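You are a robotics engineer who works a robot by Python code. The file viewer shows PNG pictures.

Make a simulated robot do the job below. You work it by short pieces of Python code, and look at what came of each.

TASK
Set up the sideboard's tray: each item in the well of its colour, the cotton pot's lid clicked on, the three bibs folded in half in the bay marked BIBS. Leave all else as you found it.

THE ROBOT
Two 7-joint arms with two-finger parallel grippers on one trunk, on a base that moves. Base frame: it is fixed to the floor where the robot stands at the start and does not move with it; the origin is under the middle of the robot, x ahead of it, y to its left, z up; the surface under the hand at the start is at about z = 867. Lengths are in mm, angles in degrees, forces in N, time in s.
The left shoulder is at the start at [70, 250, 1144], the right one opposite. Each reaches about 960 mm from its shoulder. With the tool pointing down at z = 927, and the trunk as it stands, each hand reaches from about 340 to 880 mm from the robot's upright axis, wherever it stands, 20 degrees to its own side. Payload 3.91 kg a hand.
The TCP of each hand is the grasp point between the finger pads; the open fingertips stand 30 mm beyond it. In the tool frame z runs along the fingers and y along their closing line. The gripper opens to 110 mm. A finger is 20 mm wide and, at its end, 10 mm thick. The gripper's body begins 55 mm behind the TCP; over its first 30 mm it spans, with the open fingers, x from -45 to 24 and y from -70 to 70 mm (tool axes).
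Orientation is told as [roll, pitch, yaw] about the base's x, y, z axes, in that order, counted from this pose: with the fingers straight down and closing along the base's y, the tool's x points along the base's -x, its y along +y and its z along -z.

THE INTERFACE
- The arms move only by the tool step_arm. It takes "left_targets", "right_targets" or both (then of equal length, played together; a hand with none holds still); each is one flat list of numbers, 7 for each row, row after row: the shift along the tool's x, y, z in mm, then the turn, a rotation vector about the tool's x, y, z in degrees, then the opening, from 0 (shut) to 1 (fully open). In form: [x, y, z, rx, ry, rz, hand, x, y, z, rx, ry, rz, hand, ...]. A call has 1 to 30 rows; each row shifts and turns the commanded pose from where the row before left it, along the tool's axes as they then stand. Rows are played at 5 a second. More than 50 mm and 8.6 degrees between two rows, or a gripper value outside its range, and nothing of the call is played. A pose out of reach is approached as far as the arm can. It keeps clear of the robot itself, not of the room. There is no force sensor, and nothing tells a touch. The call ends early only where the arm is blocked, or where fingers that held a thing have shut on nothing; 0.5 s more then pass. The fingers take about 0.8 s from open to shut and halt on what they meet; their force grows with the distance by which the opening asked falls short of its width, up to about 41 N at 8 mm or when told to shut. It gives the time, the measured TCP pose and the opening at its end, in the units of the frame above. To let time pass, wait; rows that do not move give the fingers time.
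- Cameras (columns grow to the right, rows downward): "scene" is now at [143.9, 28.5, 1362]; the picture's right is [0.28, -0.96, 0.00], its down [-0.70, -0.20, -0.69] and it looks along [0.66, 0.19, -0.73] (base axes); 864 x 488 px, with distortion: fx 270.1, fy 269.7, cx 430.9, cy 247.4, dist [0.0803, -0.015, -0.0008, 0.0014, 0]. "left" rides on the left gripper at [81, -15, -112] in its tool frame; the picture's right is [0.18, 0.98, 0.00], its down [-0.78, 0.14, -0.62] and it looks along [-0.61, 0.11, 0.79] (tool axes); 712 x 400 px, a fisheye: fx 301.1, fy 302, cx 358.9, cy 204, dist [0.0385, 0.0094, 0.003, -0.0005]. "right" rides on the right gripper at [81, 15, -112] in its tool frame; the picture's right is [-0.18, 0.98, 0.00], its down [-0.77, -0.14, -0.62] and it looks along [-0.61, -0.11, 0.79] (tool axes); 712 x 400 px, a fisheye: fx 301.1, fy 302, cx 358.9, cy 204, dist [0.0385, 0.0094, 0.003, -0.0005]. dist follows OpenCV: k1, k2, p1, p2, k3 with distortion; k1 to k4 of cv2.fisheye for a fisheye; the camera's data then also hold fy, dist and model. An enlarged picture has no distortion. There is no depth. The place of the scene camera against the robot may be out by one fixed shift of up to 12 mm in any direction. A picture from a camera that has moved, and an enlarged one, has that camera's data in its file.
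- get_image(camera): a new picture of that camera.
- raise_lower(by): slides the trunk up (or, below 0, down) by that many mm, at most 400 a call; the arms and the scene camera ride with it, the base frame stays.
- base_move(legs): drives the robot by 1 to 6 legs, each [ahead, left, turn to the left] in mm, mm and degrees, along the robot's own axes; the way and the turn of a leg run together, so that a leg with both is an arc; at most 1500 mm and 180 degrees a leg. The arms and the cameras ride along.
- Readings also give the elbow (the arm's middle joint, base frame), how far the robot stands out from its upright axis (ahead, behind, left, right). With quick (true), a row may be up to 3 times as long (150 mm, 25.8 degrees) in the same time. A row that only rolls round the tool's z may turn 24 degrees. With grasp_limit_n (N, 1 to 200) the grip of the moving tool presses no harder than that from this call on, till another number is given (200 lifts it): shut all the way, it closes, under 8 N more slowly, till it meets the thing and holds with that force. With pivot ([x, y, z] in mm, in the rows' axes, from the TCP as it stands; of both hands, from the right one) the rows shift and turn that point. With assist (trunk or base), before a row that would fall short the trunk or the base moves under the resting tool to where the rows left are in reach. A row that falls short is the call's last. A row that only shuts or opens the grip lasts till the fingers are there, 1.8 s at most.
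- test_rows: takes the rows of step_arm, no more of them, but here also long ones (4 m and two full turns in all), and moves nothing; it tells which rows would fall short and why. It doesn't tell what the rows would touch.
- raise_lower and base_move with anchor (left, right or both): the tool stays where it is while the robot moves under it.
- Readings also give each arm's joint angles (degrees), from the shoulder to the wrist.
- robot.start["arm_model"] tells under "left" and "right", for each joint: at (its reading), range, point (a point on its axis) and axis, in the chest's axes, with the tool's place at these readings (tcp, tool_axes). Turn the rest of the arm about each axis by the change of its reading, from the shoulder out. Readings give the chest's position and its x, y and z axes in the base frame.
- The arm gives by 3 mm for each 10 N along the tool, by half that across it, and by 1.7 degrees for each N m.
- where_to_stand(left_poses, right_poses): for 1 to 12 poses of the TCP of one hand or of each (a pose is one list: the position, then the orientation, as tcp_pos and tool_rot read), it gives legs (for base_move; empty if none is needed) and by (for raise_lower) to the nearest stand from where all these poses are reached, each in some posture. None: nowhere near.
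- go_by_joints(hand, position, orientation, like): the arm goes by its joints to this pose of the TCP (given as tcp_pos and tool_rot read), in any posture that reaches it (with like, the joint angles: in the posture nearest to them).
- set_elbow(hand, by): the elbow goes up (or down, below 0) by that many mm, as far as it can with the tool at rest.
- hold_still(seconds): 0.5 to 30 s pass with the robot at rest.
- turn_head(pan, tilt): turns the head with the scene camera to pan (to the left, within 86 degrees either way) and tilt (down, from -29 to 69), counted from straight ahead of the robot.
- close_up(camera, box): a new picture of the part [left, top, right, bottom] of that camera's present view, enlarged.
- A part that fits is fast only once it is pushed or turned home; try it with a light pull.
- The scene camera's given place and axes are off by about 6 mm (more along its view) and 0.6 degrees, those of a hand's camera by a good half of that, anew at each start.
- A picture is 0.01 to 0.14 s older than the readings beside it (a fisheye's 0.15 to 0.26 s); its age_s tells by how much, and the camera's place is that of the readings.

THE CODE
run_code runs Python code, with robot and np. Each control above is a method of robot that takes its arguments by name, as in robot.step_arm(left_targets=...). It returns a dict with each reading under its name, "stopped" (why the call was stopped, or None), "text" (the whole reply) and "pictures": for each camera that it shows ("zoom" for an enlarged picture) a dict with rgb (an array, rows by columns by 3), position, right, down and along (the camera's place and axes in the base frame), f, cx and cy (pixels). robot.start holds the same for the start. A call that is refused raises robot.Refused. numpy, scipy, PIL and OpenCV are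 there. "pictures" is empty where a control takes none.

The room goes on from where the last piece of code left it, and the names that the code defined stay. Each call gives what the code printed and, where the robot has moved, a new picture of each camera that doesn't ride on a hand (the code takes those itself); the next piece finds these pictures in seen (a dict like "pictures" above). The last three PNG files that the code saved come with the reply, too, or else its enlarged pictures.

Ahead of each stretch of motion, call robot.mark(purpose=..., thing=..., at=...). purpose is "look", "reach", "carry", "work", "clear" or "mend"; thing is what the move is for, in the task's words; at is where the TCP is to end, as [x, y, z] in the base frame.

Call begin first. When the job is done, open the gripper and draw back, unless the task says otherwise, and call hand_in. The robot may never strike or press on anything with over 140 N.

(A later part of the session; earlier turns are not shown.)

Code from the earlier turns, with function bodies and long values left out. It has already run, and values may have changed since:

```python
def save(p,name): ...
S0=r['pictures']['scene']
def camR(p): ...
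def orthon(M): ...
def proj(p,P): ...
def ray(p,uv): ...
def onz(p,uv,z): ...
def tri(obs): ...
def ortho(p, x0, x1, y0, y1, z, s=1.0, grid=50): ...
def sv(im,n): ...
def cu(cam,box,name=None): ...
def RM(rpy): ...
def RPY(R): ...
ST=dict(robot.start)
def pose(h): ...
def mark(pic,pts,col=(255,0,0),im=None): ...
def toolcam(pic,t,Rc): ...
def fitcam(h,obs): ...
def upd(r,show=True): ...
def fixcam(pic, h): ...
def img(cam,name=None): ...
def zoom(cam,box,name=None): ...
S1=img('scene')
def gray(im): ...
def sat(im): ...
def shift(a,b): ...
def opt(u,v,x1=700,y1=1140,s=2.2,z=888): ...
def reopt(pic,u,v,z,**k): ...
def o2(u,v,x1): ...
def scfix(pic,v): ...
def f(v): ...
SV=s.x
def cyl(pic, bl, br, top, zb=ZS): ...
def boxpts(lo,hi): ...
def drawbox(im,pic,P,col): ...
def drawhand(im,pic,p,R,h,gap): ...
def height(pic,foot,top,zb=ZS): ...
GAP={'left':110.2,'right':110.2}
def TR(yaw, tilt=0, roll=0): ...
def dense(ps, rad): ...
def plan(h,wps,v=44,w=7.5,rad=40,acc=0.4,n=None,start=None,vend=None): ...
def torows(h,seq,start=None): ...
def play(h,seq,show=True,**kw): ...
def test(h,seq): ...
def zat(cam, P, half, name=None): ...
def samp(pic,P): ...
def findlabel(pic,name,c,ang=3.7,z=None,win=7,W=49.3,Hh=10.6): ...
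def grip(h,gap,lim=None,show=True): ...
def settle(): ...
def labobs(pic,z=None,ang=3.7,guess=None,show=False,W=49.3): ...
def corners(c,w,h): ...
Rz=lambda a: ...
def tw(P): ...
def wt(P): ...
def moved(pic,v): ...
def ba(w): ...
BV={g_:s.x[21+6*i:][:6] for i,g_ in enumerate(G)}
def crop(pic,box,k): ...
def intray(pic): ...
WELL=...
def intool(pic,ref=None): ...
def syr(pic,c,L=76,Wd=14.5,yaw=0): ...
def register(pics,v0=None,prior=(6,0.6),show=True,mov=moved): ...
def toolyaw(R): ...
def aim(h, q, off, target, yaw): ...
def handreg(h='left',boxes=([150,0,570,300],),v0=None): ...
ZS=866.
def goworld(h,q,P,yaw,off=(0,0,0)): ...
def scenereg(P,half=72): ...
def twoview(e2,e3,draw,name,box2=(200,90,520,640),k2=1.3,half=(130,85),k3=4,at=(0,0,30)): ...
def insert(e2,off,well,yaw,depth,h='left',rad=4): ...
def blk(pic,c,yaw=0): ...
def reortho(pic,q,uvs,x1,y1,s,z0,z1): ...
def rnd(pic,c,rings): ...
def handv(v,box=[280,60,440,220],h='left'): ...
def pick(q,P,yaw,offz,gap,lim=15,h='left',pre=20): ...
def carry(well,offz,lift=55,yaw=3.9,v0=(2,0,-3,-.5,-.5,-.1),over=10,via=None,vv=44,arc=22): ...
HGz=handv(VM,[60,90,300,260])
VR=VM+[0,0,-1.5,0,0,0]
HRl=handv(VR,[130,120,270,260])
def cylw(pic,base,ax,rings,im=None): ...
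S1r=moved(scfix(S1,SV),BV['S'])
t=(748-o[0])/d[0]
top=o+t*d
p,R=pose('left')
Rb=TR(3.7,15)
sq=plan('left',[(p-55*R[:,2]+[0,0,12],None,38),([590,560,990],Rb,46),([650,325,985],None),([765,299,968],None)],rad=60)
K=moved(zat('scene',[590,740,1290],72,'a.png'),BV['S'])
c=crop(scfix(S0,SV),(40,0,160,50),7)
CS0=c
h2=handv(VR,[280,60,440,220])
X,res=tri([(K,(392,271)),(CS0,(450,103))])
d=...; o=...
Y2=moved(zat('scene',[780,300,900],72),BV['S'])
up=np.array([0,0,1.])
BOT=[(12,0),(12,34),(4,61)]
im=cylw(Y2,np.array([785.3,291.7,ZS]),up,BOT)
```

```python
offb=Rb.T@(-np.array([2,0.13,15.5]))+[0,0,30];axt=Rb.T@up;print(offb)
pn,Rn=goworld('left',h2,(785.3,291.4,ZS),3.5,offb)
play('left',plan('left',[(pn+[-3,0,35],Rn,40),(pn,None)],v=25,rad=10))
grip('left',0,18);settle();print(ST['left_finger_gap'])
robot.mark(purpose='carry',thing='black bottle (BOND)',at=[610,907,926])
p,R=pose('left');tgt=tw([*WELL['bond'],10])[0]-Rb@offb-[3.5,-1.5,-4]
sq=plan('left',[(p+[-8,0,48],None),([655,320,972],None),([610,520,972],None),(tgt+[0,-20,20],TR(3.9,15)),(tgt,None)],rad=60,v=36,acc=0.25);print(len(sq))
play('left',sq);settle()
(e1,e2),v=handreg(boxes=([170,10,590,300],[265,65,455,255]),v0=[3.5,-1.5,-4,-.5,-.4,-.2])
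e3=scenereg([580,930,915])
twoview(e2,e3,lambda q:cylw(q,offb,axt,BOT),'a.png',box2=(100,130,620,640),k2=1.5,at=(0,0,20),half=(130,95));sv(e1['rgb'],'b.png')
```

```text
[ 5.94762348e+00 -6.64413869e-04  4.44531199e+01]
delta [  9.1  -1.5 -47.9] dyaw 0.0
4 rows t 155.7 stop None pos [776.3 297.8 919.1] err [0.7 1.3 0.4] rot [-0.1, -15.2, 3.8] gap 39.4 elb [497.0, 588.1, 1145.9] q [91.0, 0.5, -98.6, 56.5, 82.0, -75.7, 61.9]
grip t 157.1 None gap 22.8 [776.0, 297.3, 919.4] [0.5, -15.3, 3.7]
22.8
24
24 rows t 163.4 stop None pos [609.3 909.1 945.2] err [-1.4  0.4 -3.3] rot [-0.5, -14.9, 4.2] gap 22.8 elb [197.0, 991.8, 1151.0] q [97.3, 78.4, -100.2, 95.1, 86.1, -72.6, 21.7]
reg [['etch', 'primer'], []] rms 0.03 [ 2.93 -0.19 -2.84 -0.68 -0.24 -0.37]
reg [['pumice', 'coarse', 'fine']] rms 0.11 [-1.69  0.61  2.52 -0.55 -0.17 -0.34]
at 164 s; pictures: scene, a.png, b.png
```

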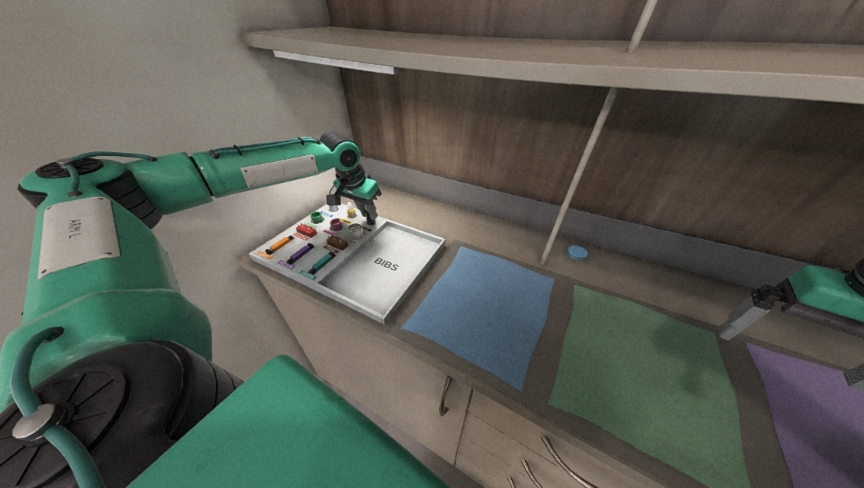

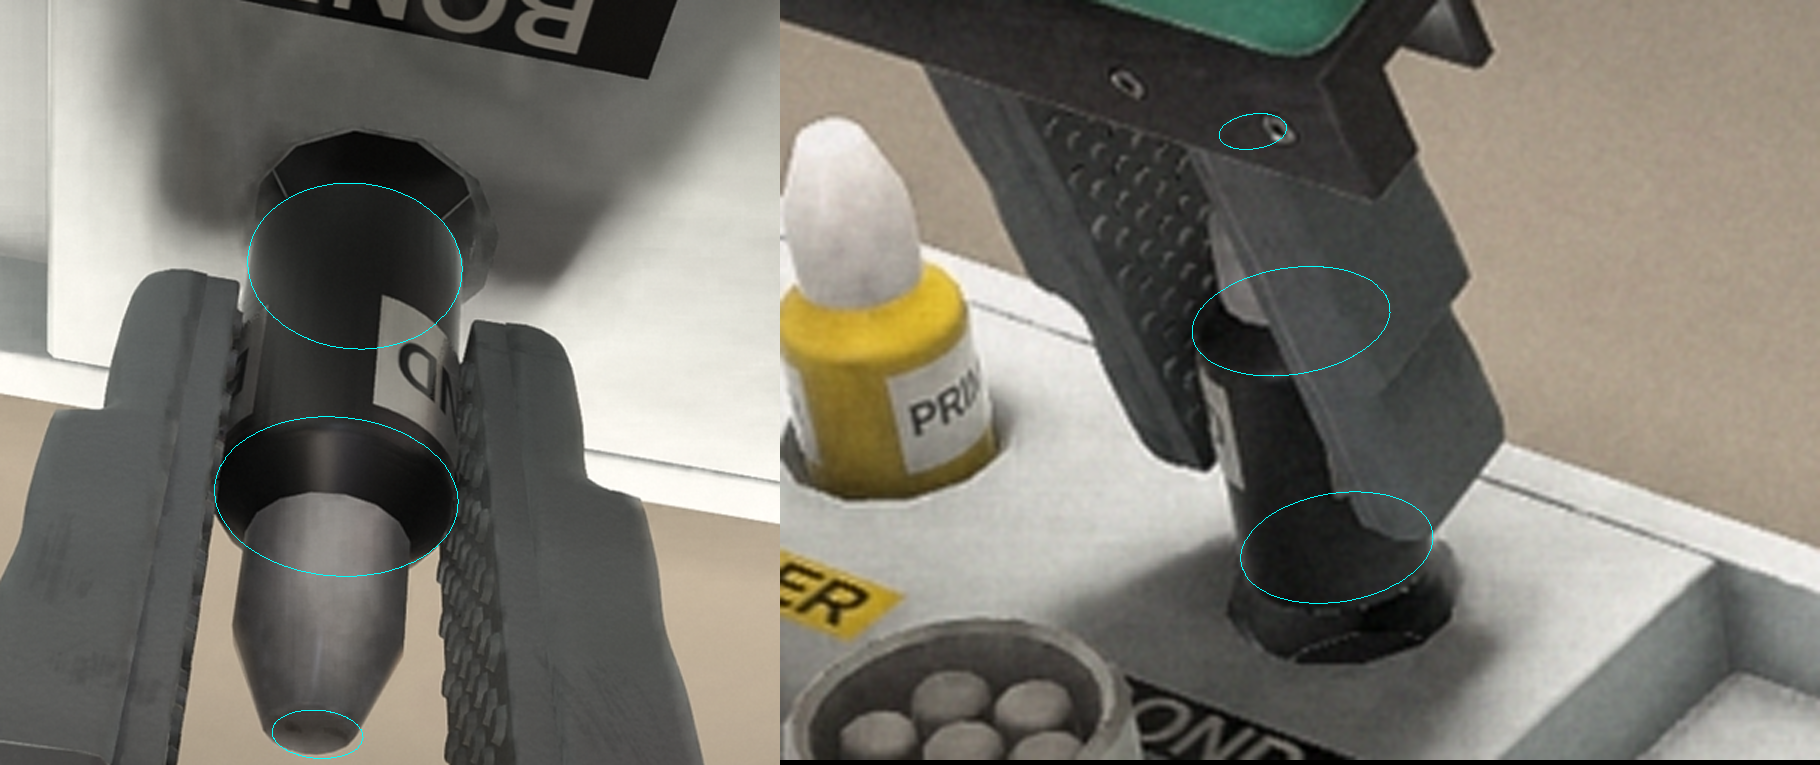

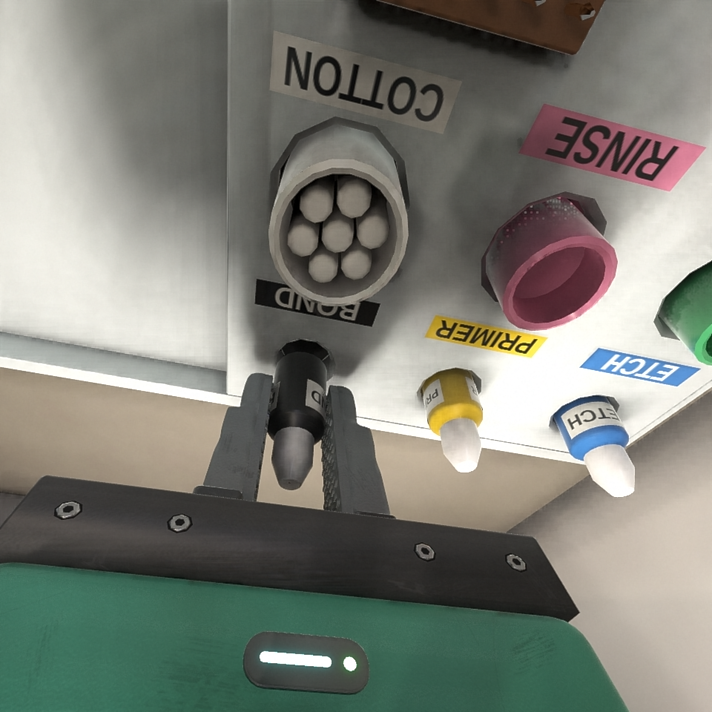

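```python
PZ=moved(zat('left',[552,903,905],70),v)
insert(e2,offb,'bond',0,11.7)
robot.mark(purpose='clear',thing='black bottle (BOND)',at=[595,907,990])
grip('left',35);settle()
zat('scene',[580,930,905],72,'c.png')
sv(np.hstack([ortho(intray(PZ),47,107,-112,-52,22,10,10),ortho(intray(e3),47,107,-112,-52,22,10,10)]),'a.png')
print(intray(PZ)['position'],intray(e3)['position'])
sv(np.hstack([ortho(HRl,795,865,330,400,ZS+12,8,10),ortho(HGz,795,865,330,400,ZS+12,8,10),ortho(Y2,795,865,320,390,ZS+12,8,10)]),'b.png')
```

```text
now (tray) [143.12 -82.73   7.4 ] delta [ 1.83  0.85 -7.4 ] dyaw 0.0
4 rows t 165.3 stop None pos [611.9 910.  926. ] err [ 0.7  0.1 -0.1] rot [-0.5, -14.9, 4.2] gap 22.8 elb [200.0, 992.1, 1148.0] q [95.3, 77.9, -100.6, 94.4, 85.6, -70.2, 21.6]
grip t 165.9 None gap 34.7 [612.0, 910.4, 926.3] [-0.5, -14.9, 4.2]
[ 27.99393526 -91.5658142  139.92355523] [-351.33371362 -552.8936167   487.85973645]
at 166 s; pictures: scene, c.png, a.png, b.png
```

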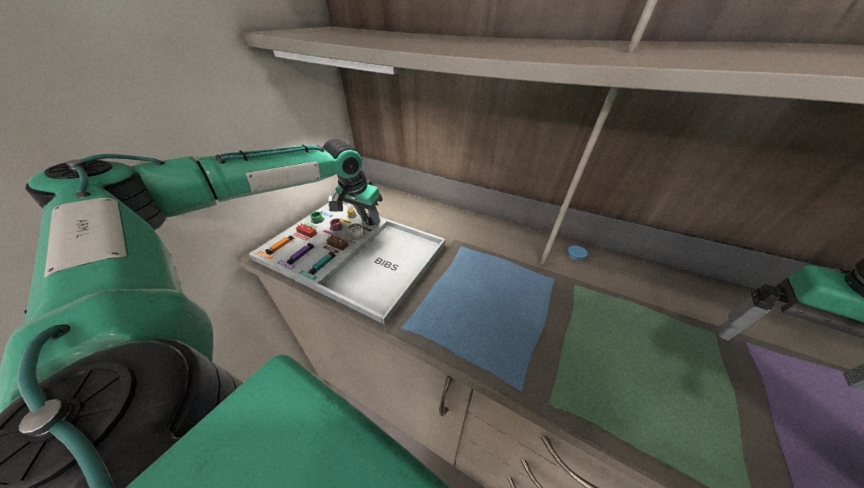

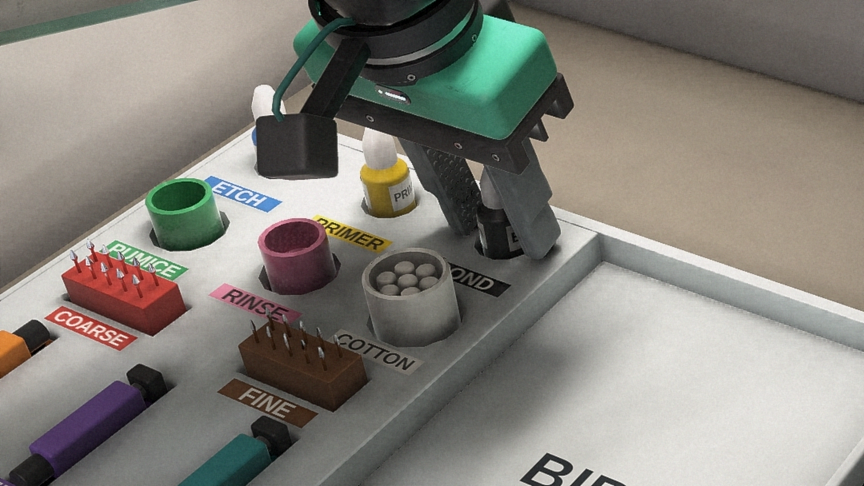

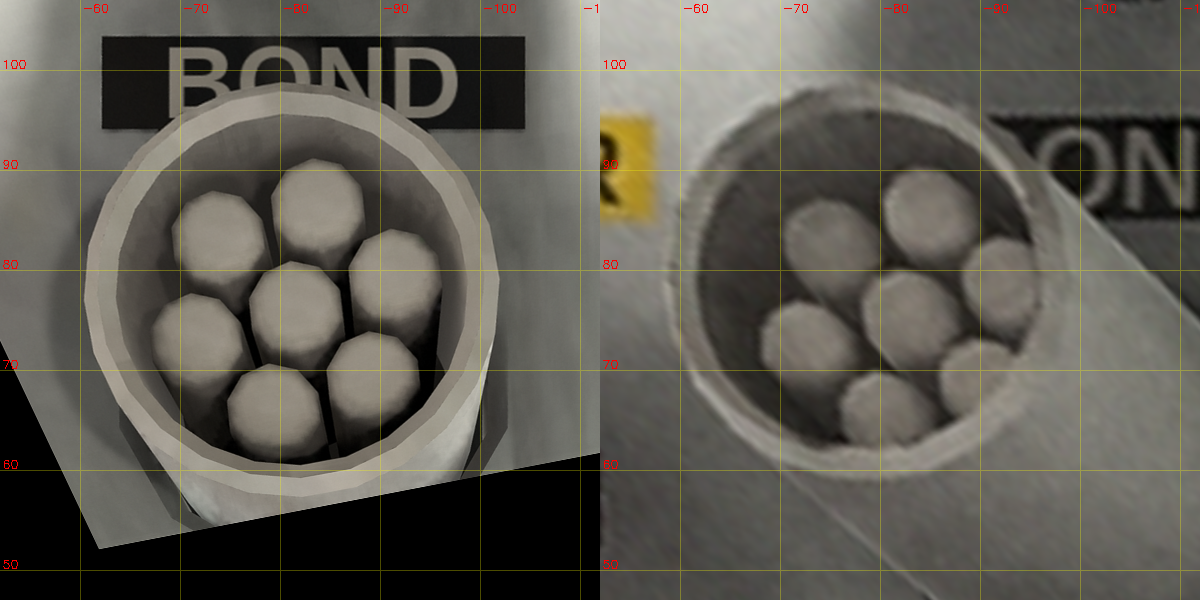

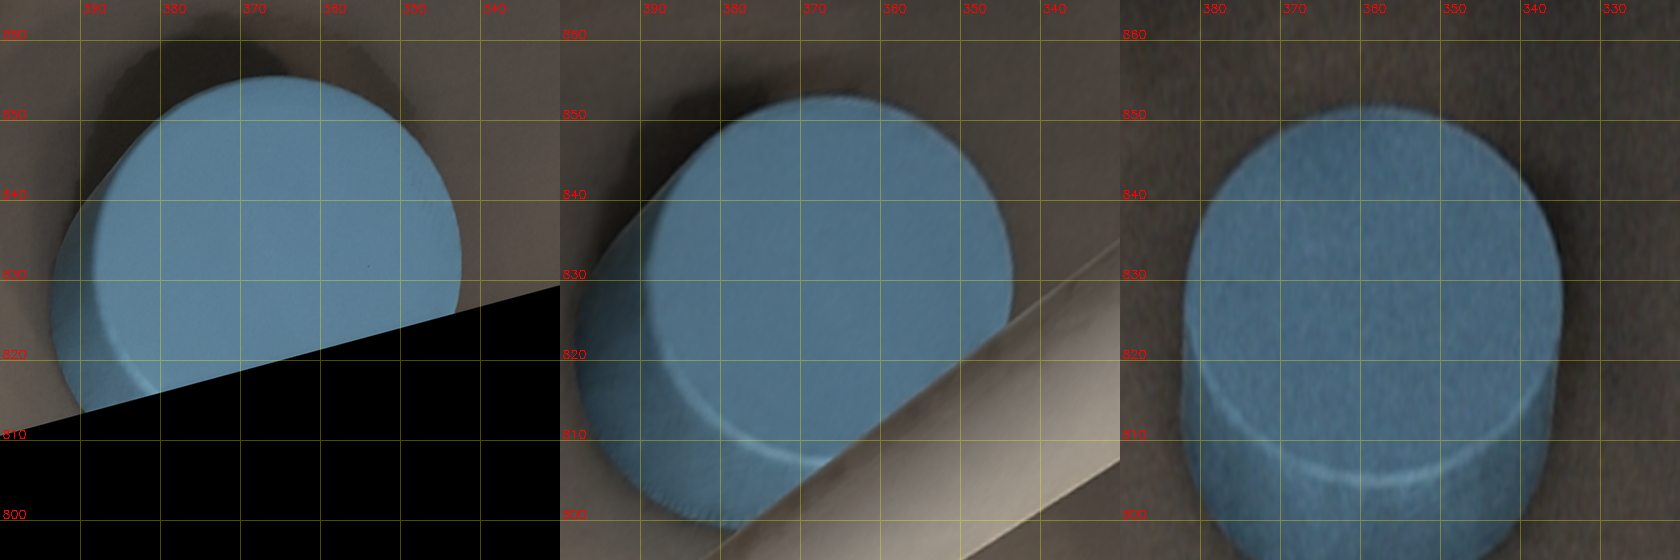

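```python
POT=np.array([77.0,-81.5,24.5])
def plan2(wl,wr,**k):
    n=max(len(plan('left',wl,**k)),len(plan('right',wr,**k)))
    return plan('left',wl,n=n,**k),plan('right',wr,n=n,**k)
def play2(sl,sr,show=True,**kw):
    r=robot.step_arm(left_targets=torows('left',sl),right_targets=torows('right',sr),**kw);GAP['left']=sl[-1][2];GAP['right']=sr[-1][2];upd(r,False)
    if show:
        print(len(sl),'rows t',r['time'],'stop',r['stopped'])
        for h,s_ in(('left',sl),('right',sr)):
            p,R=pose(h);print(' ',h,p,'err',(p-s_[-1][0]).round(1),'rot',ST[h+'_tool_rot'],'gap',ST[h+'_finger_gap'],'elb',ST[h+'_elbow'],'q',ST[h+'_joint angles'])
    if r['stopped']: print(r['text']);raise RuntimeError('stopped')
def test2(sl,sr): print(robot.test_rows(left_targets=torows('left',sl),right_targets=torows('right',sr))['text'])
p,R=pose('left');Rl=TR(20,10)
sl,sr=plan2([(p+[-4,0,62],None,36),([560,905,1000],None),([400,900,1005],TR(3.7),40)],
            [([700,290,975],Rl,66),([815,362,950],None,66)],rad=30)
test2(sl,sr)
robot.mark(purpose='reach',thing="cotton pot's lid",at=[822,366,905])
play2(sl,sr);settle()
h2=handv(np.zeros(6),[280,60,440,220],'right');h1=handv(np.zeros(6),[100,0,620,260],'right');print(h2['tcp'])
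sv(h1['rgb'],'a.png');sv(ortho(h2,790,865,330,405,ZS+17,8,10),'b.png')
Y2=moved(zat('scene',[820,360,900],72,'c.png'),BV['S'])
```

```text
every row is in reach
10 rows t 169.6 stop None
  left [ 399.2  899.4 1003.4] err [-0.8 -0.6 -1.6] rot [0.3, -0.2, 3.4] gap 40.8 elb [47.2, 1001.8, 1126.0] q [106.2, 100.4, -95.1, 120.1, 92.4, -100.6, 23.3]
  right [814.2 361.5 951.6] err [-0.8 -0.5  1.6] rot [0.0, -9.8, 19.8] gap 66.0 elb [498.0, 108.1, 1131.1] q [88.1, 2.4, -85.4, 46.0, 81.5, -82.7, 23.9]
[814.77775675 359.61915794 951.10790283]
at 170 s; pictures: scene, a.png, b.png, c.png
```

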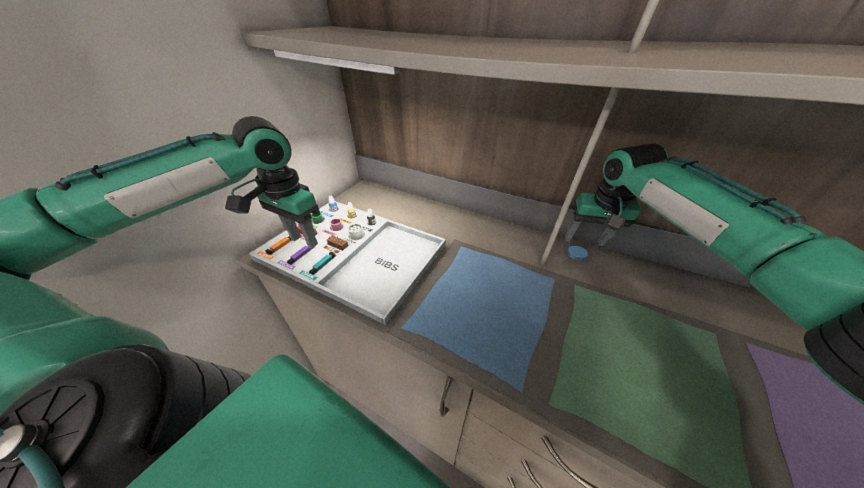

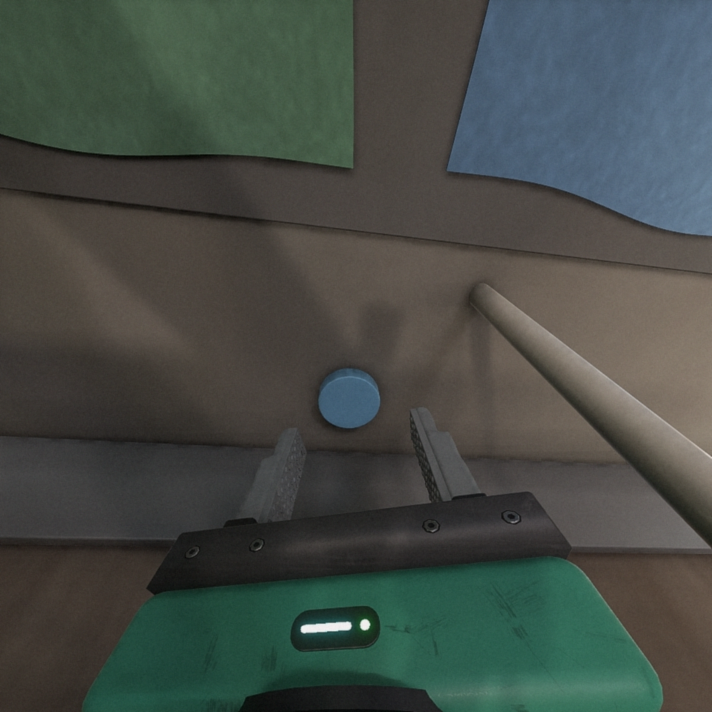

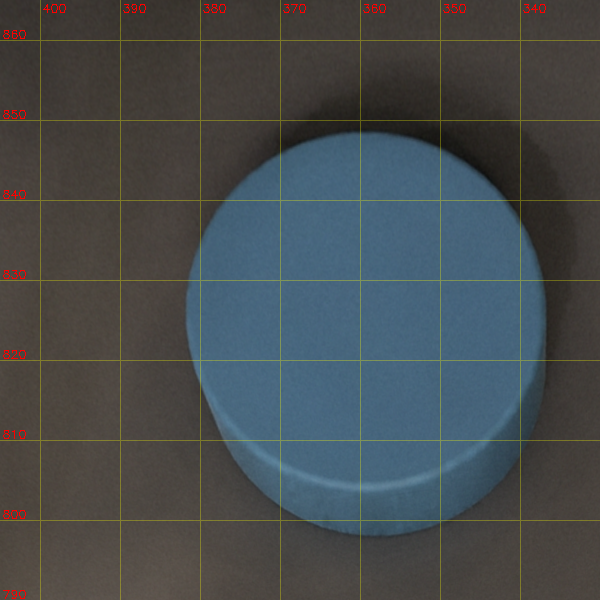

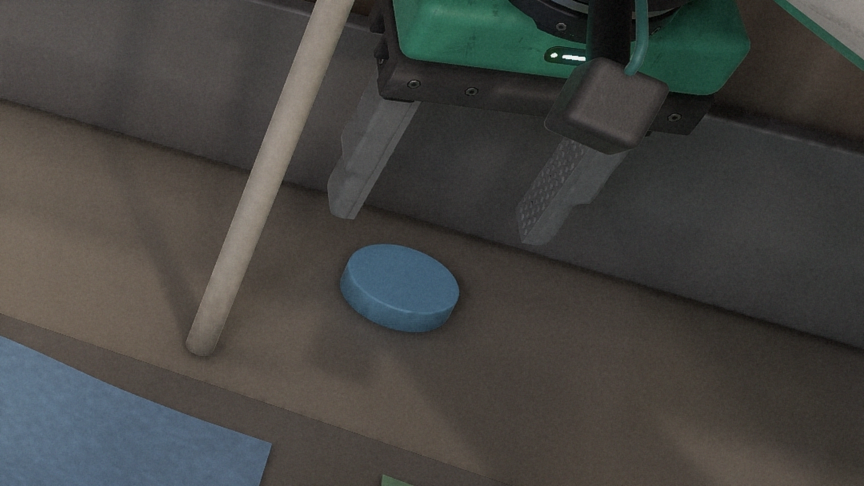

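```python
print(h2['position'],onz(h1,(481,295),868))
c=crop(Y2,(300,160,580,350),4);im=c['rgb'].copy()
ims=[]
for zt in (876,879,882):
    C=onz(h2,proj(h2,[826.1,359.3,883]),zt)[0];r_=44.9/2*(h2['position'][2]-zt)/(h2['position'][2]-883)
    # shift the scene picture so that the lid's top matches
    cc=dict(c);uv=proj(c,C)[0];cc['cx']+=(403.5-300)*4+1.5-uv[0];cc['cy']+=(280-160)*4+1.5-uv[1]
    im=cylw(cc,C,-up,[(r_,0),(r_,10.5)])
    for sg in(-1,1): drawbox(im,cc,h2['tcp']+boxpts((-10,sg*33.9,0),(10,sg*43,30))@h2['Rt'].T,(255,255,0))
    print(zt,C.round(1),r_*2);sv(im,'abc'[len(ims)]+'.png');ims.append(im)
```

```text
[ 713.62617848  338.19763288 1046.67875598] [[748.32297728 426.86187714 868.        ]]
876 [830.9 360.2 876. ] 46.82022476044092
879 [828.8 359.8 879. ] 45.997271291680526
882 [826.8 359.4 882. ] 45.17431782292013
at 170 s; pictures: a.png, b.png, c.png
```

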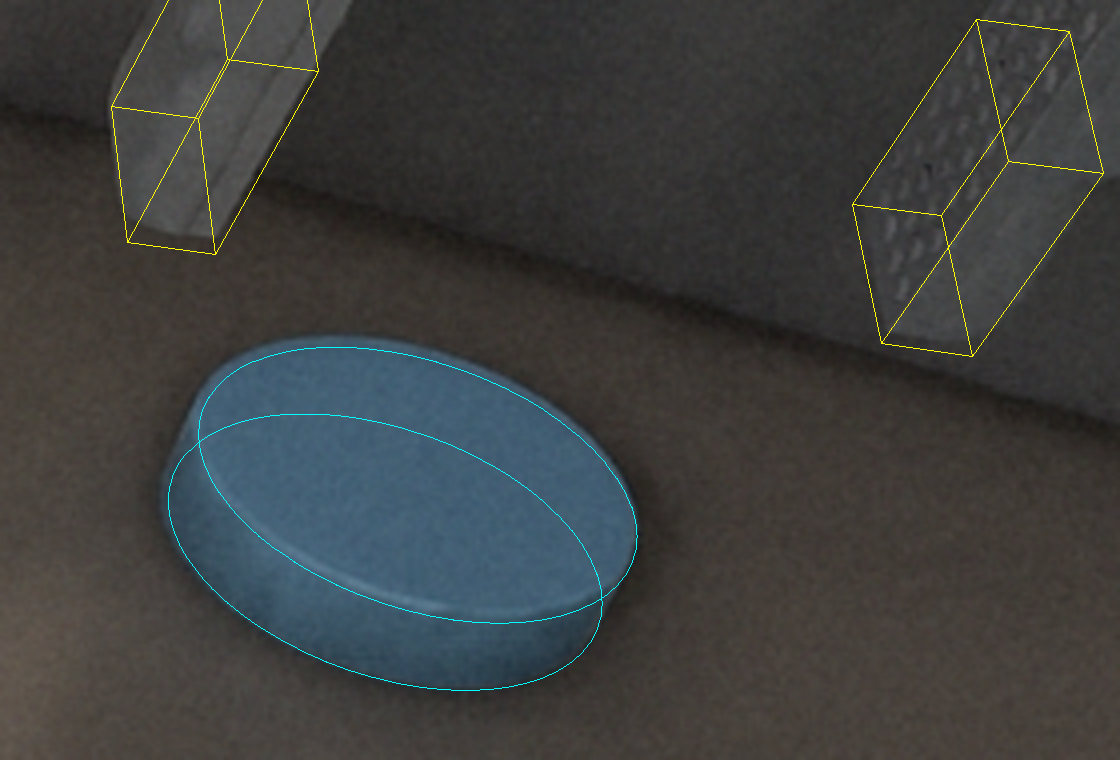

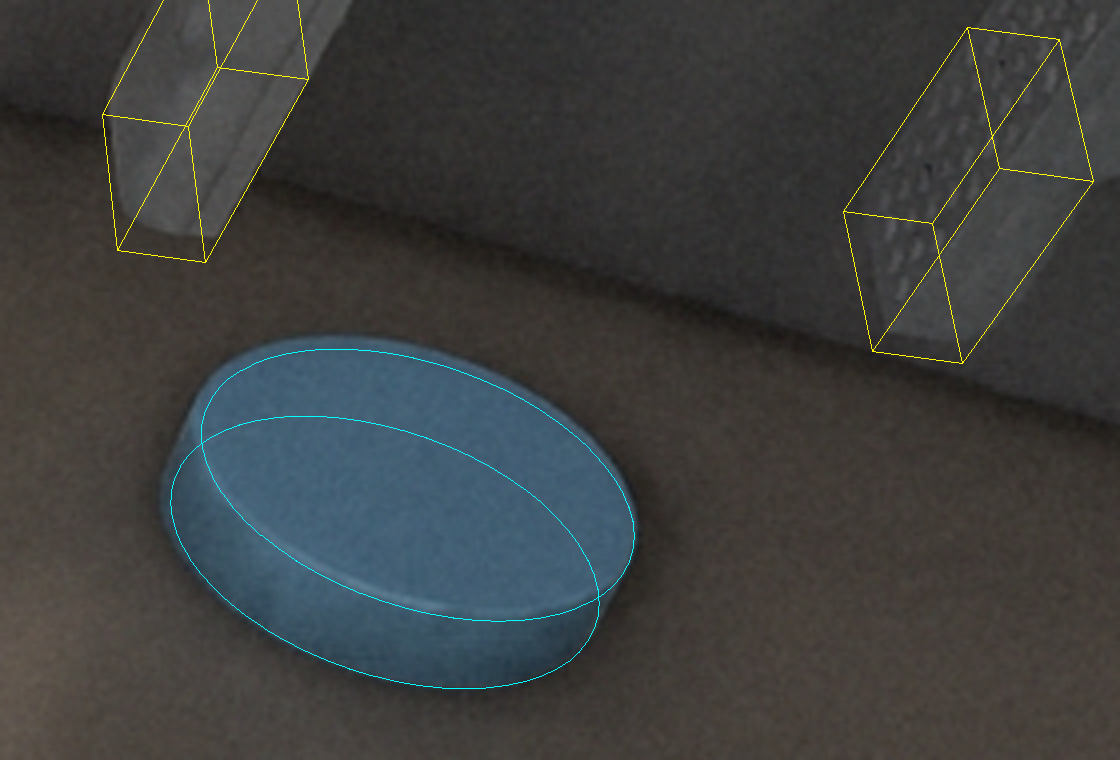

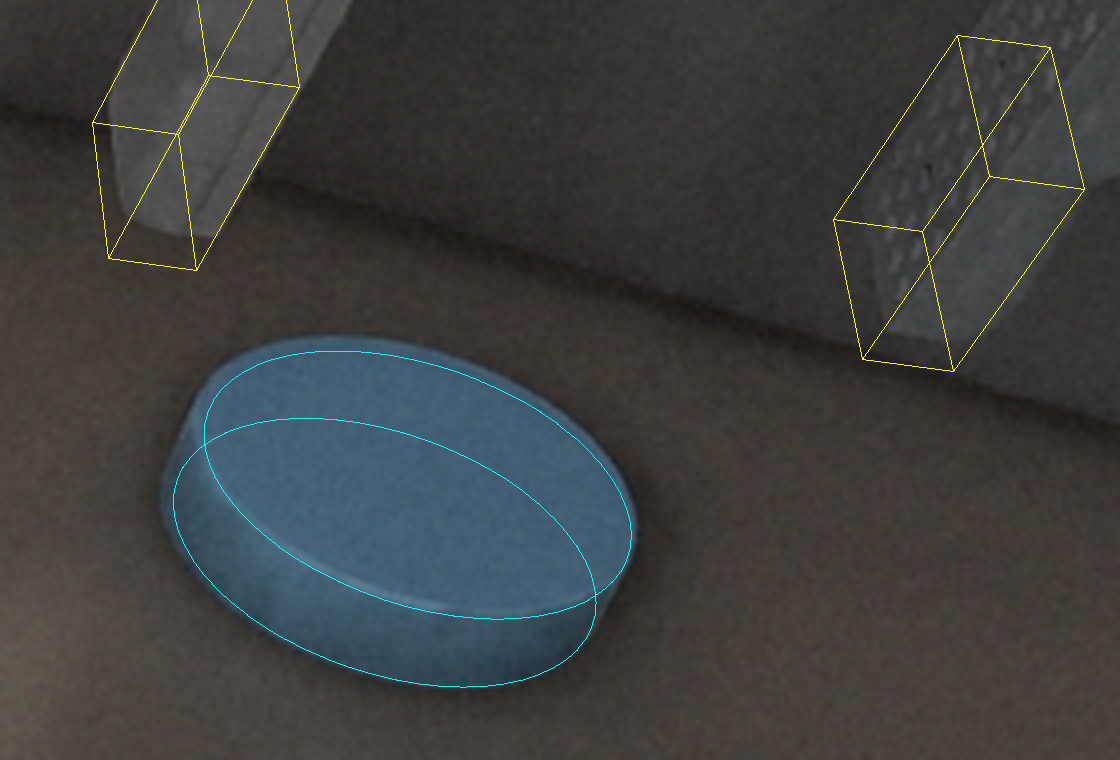

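```python
HL=h2
Rt=h2['Rt'];tcp=np.array([830.5,360.1,0])-Rt@[2,0,27];tcp[2]=868.5-(Rt@[10,0,30])[2]
p,R=pose('right');d=tcp-h2['tcp'];print(d)
play('right',plan('right',[(p+d+[-1,0,15],R,60),(p+d,None)],v=25,rad=10));settle()
h2=handv(np.zeros(6),[275,90,455,270],'right');print(h2['tcp'],h2['position'])
sv(np.hstack([ortho(x,795,865,325,395,876.5,10,10) for x in (HL,h2)]),'a.png')
Y2=moved(zat('scene',[820,360,890],72,'c.png'),BV['S'])
```

```text
[ 13.28899375  -0.43366704 -51.34812959]
4 rows t 171.4 stop None pos [827.5 361.4 899.9] err [-0.1  0.3 -0.1] rot [0.2, -10.0, 19.7] gap 59.2 elb [495.1, 126.0, 1103.1] q [84.1, -0.3, -85.5, 39.5, 79.4, -78.7, 20.3]
[827.85173305 359.452474   899.63384036] [726.42850727 337.80213205 994.86463088]
at 172 s; pictures: scene, a.png, c.png
```

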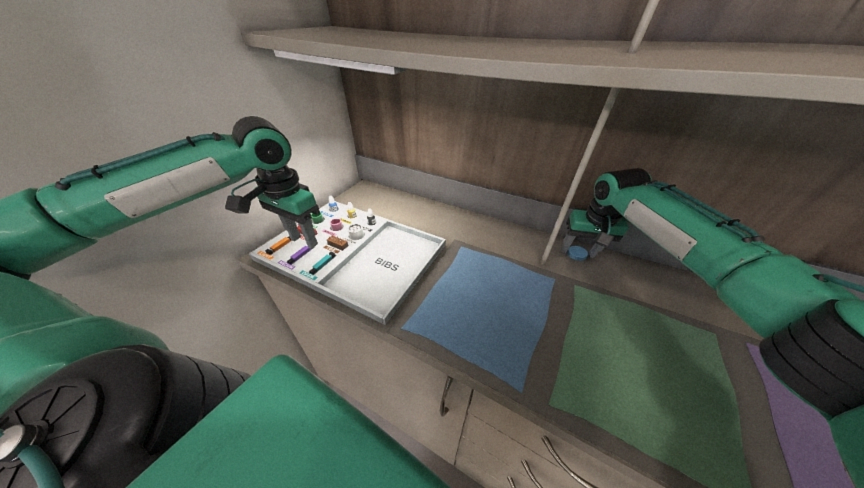

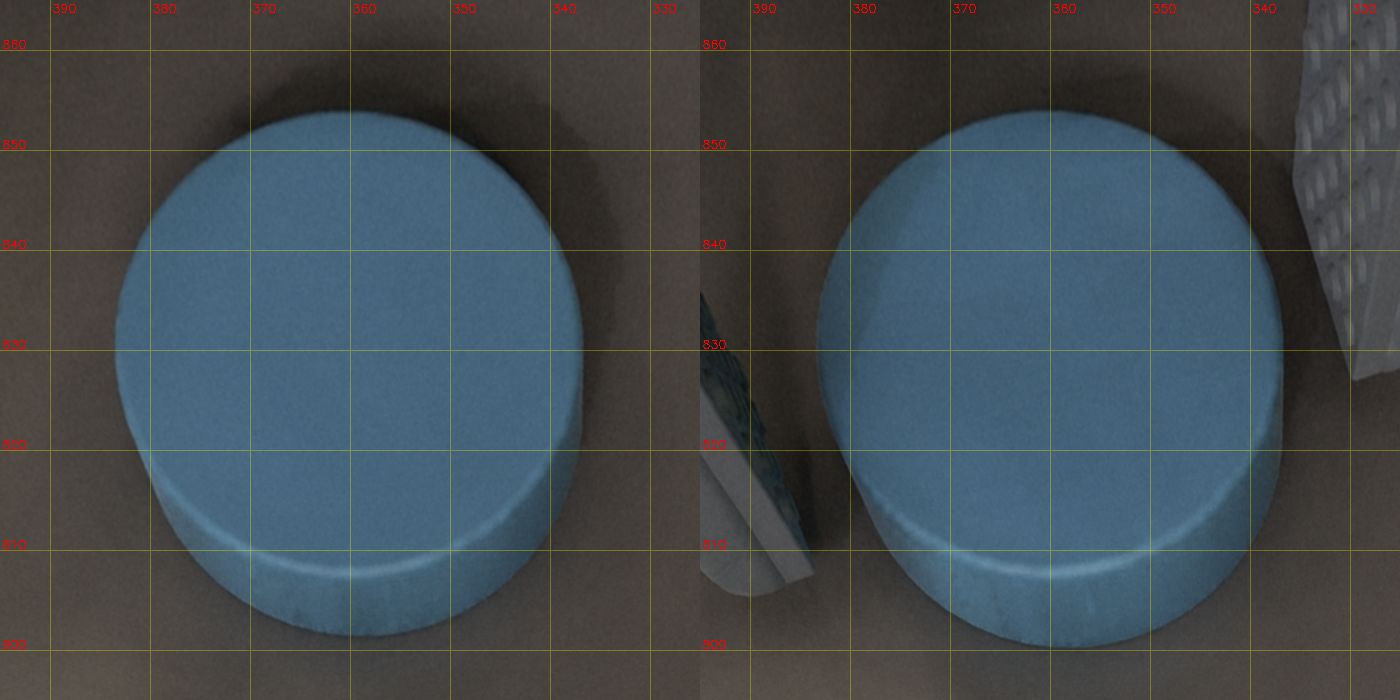

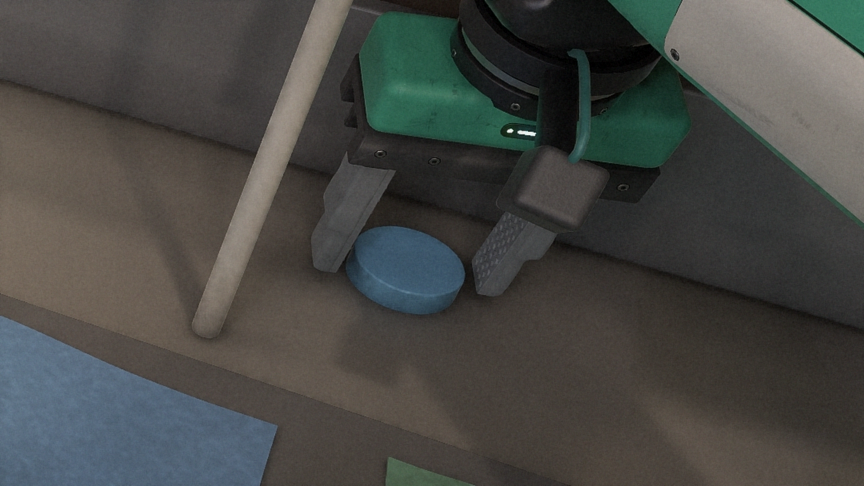

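```python
p,R=pose('right')
r=robot.step_arm(right_targets=torows('right',[(p+[0,0,-1.2],R,54),(p+[0,0,-1.2],R,0)]),grasp_limit_n=25);GAP['right']=0;upd(r,False);settle();print(ST['right_finger_gap'],ST['right_tcp_pos'])
LID=h2['Rt'].T@(np.array([830.5,360.1,876.5])-h2['tcp']+[0,0,1.2]);LID[1]=0;LAX=h2['Rt'].T@up;print(LID,LAX)
robot.mark(purpose='carry',thing="cotton pot's lid",at=[550,904,940])
p,R=pose('right')
play('right',plan('right',[(p+[-3,-1,45],None),([720,320,985],None),([655,318,992],None)],rad=30,v=36,acc=0.3));settle()
h2=handv(np.zeros(6),[275,90,455,270],'right')
sv(cylw(intool(h2),LID,-LAX,[(23.3,0),(23.3,11)]),'a.png')
b=np.array(ST['robot x, y, heading'][:2]+[0]);print(b,b+Rz(45)@(pose('right')[0]-b),b+Rz(45)@(np.array(ST['right_elbow'])-b))
```

```text
45.9 [828.1, 360.7, 898.7]
[ 1.11913828  0.         22.07142533] [-0.17277101  0.0030257  -0.98495737]
9 rows t 175.8 stop None pos [654.3 317.7 991.6] err [-0.7 -0.3 -0.4] rot [0.0, -9.9, 19.8] gap 45.9 elb [473.9, -32.9, 1142.9] q [89.7, 23.0, -84.1, 92.7, 82.3, -89.3, 49.6]
[ 28.  355.6   0. ] [498.08458813 771.23736598 991.7       ] [ 618.22203026  394.84442636 1143.        ]
at 176 s; pictures: scene, a.png
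```

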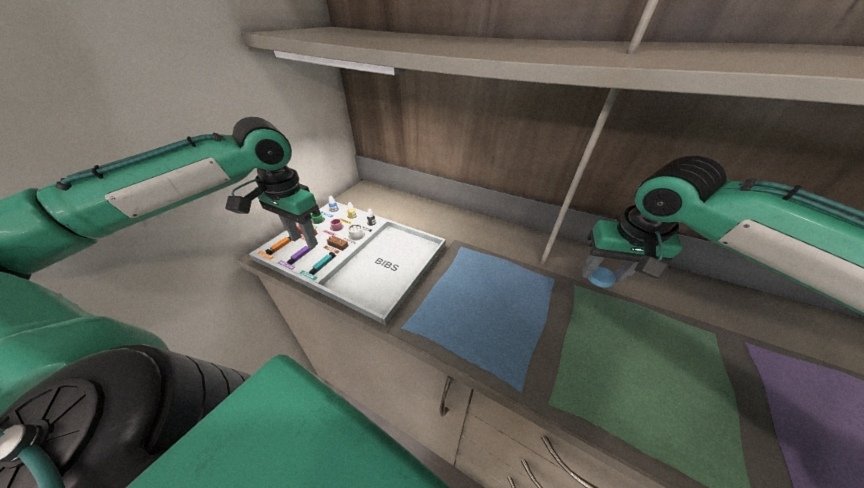

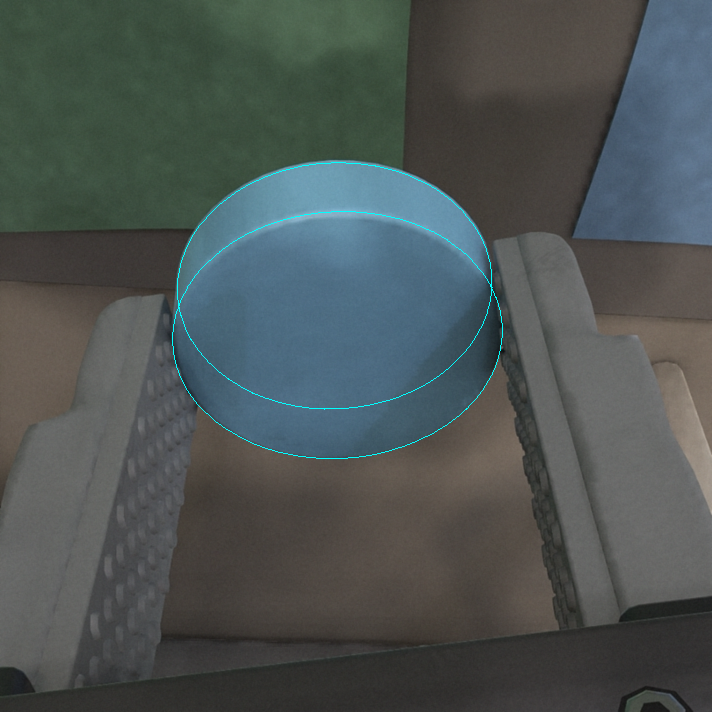

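```python
r=upd(robot.base_move(legs=[[0,0,45]],anchor='left'));print(r['robot x, y, heading'],r['stands out'])
upd(robot.turn_head(pan=-12,tilt=45),False);settle()
z=zat('scene',[520,950,900],72);vS=register([z],prior=(6,0.6));z=moved(z,vS);sv(z['rgb'],'a.png')
(h1,),vR=handreg('right',boxes=([150,0,570,300],));sv(h1['rgb'],'b.png')
print(ST['right_tcp_pos'],ST['right_tool_rot'],ST['right_finger_gap'])
```

```text
t 183.1 stopped: None
  left [397.7, 900.4, 1003.7] [0.2, 0.1, 3.8] gap 40.8 elb [29.0, 955.2, 1196.1] q [98.9, 28.4, -95.1, 86.3, 97.5, -89.7, 16.2]
  right [496.3, 772.7, 991.4] [0.0, -9.9, 65.0] gap 45.9 elb [616.9, 397.0, 1143.1] q [89.9, 23.0, -84.0, 93.0, 82.4, -89.5, 49.8]
[25.6, 354.6, 45.3] [700.0, 290.0, 500.0, 460.0]
reg [['fine', 'medium']] rms 0.03 [-6.12  1.64  4.78 -0.75 -0.47 -0.44]
reg [['fine', 'dark']] rms 0.04 [-3.29  1.2   2.45  0.19 -0.12 -0.51]
[496.5, 772.5, 991.4] [0.0, -9.9, 64.9] 45.9
at 185 s; pictures: scene, a.png, b.png
```

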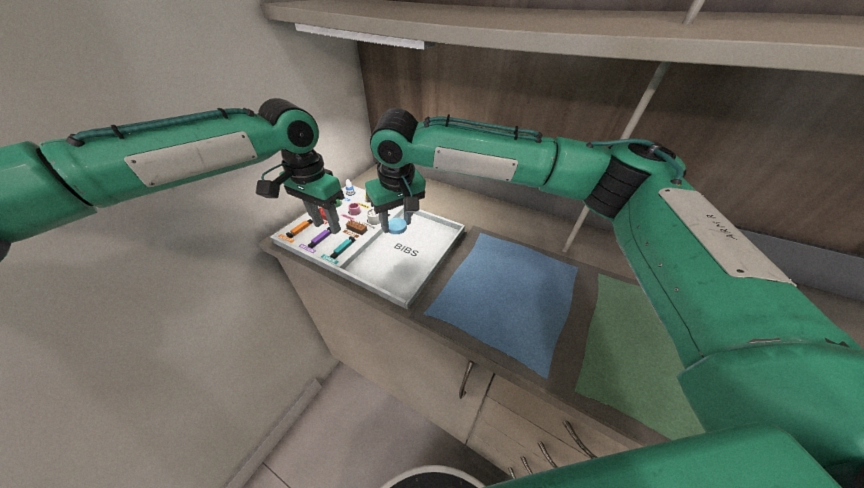

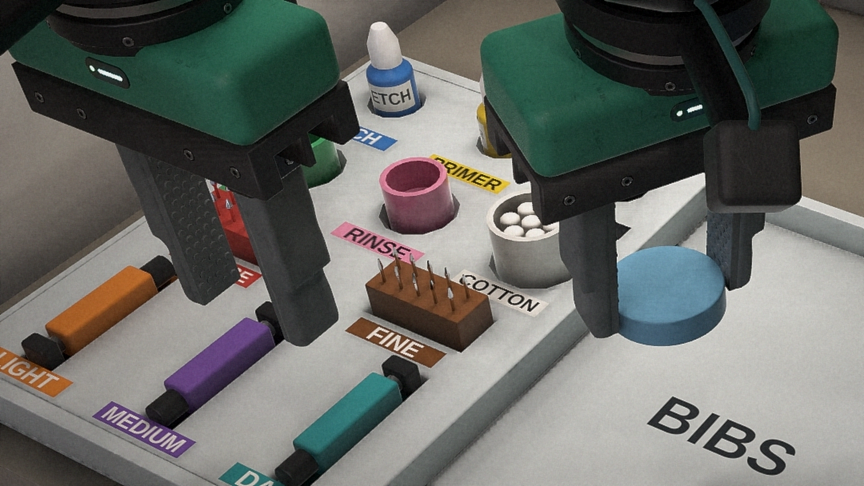

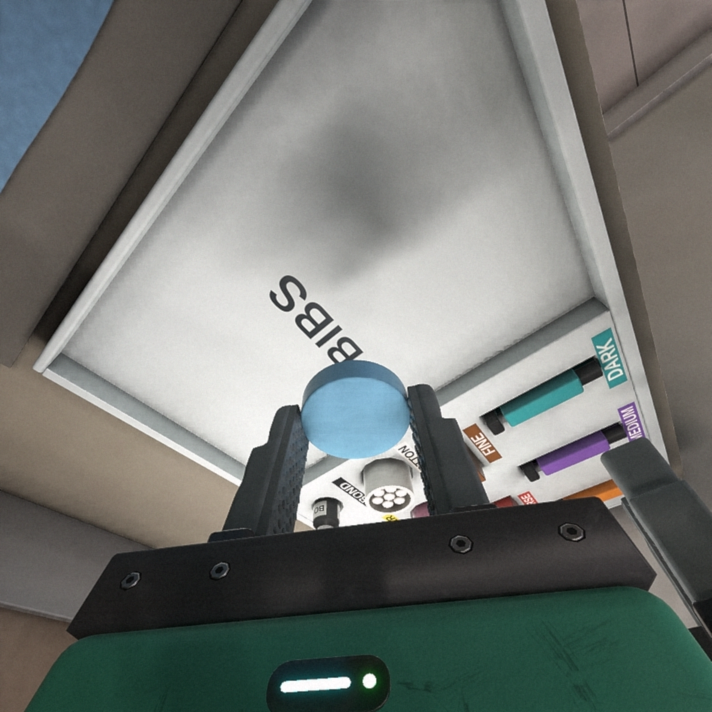

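```python
LB=LID-11*LAX   # lid's bottom centre in the tool frame
pn,Rn=aim('right',h1,LB,POT+[0,0,9],46)
play('right',plan('right',[(pn+[-4,-8,28],Rn),(pn,None)],rad=25,v=36,acc=0.3));settle()
(e1,e2),vR=handreg('right',boxes=([130,10,590,300],[275,80,455,260]),v0=vR)
z=zat('scene',[520,930,905],72);v=register([z],v0=vS,prior=(6,0.6));e3=moved(z,v)
def lidview(q,e2):
    im=cylw(q,LID,-LAX,[(23.3,0),(23.3,11)])
    Pt=e2['Rt'].T@(tw(POT)[0]-e2['tcp']);ax=e2['Rt'].T@up
    return cylw(q,Pt,-ax,[(20.2,0),(20.2,24.5)],im)
twoview(e2,e3,lambda q:lidview(q,e2),'a.png',box2=(100,80,620,640),k2=1.5,at=(0,0,40),half=(130,95));sv(e1['rgb'],'b.png')
aim('right',e2,LB,POT,46);print('lid axis',e2['Rt']@LAX)
```

```text
now (tray) [  12.43 -207.13   71.18] delta [ 55.73 129.93 -37.68] dyaw -14.77
7 rows t 186.9 stop None pos [551.4 903.4 953.9] err [-0.8  1.   0.2] rot [-0.1, -10.0, 50.3] gap 45.9 elb [545.0, 504.0, 1130.9] q [88.3, 4.5, -85.7, 55.4, 78.8, -85.3, 45.8]
reg [['pumice', 'coarse', 'fine'], []] rms 0.06 [-2.21  1.8   2.41  0.1   0.02 -0.5 ]
reg [['fine', 'medium']] rms 0.05 [-5.39 -0.21  2.65 -0.56 -0.52 -0.33]
now (tray) [ 77.27 -80.4   32.71] delta [-0.2  -1.11 -8.21] dyaw -0.1
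lid axis [-0.00358881  0.00123185  0.9999928 ]
at 187 s; pictures: scene, a.png, b.png
```

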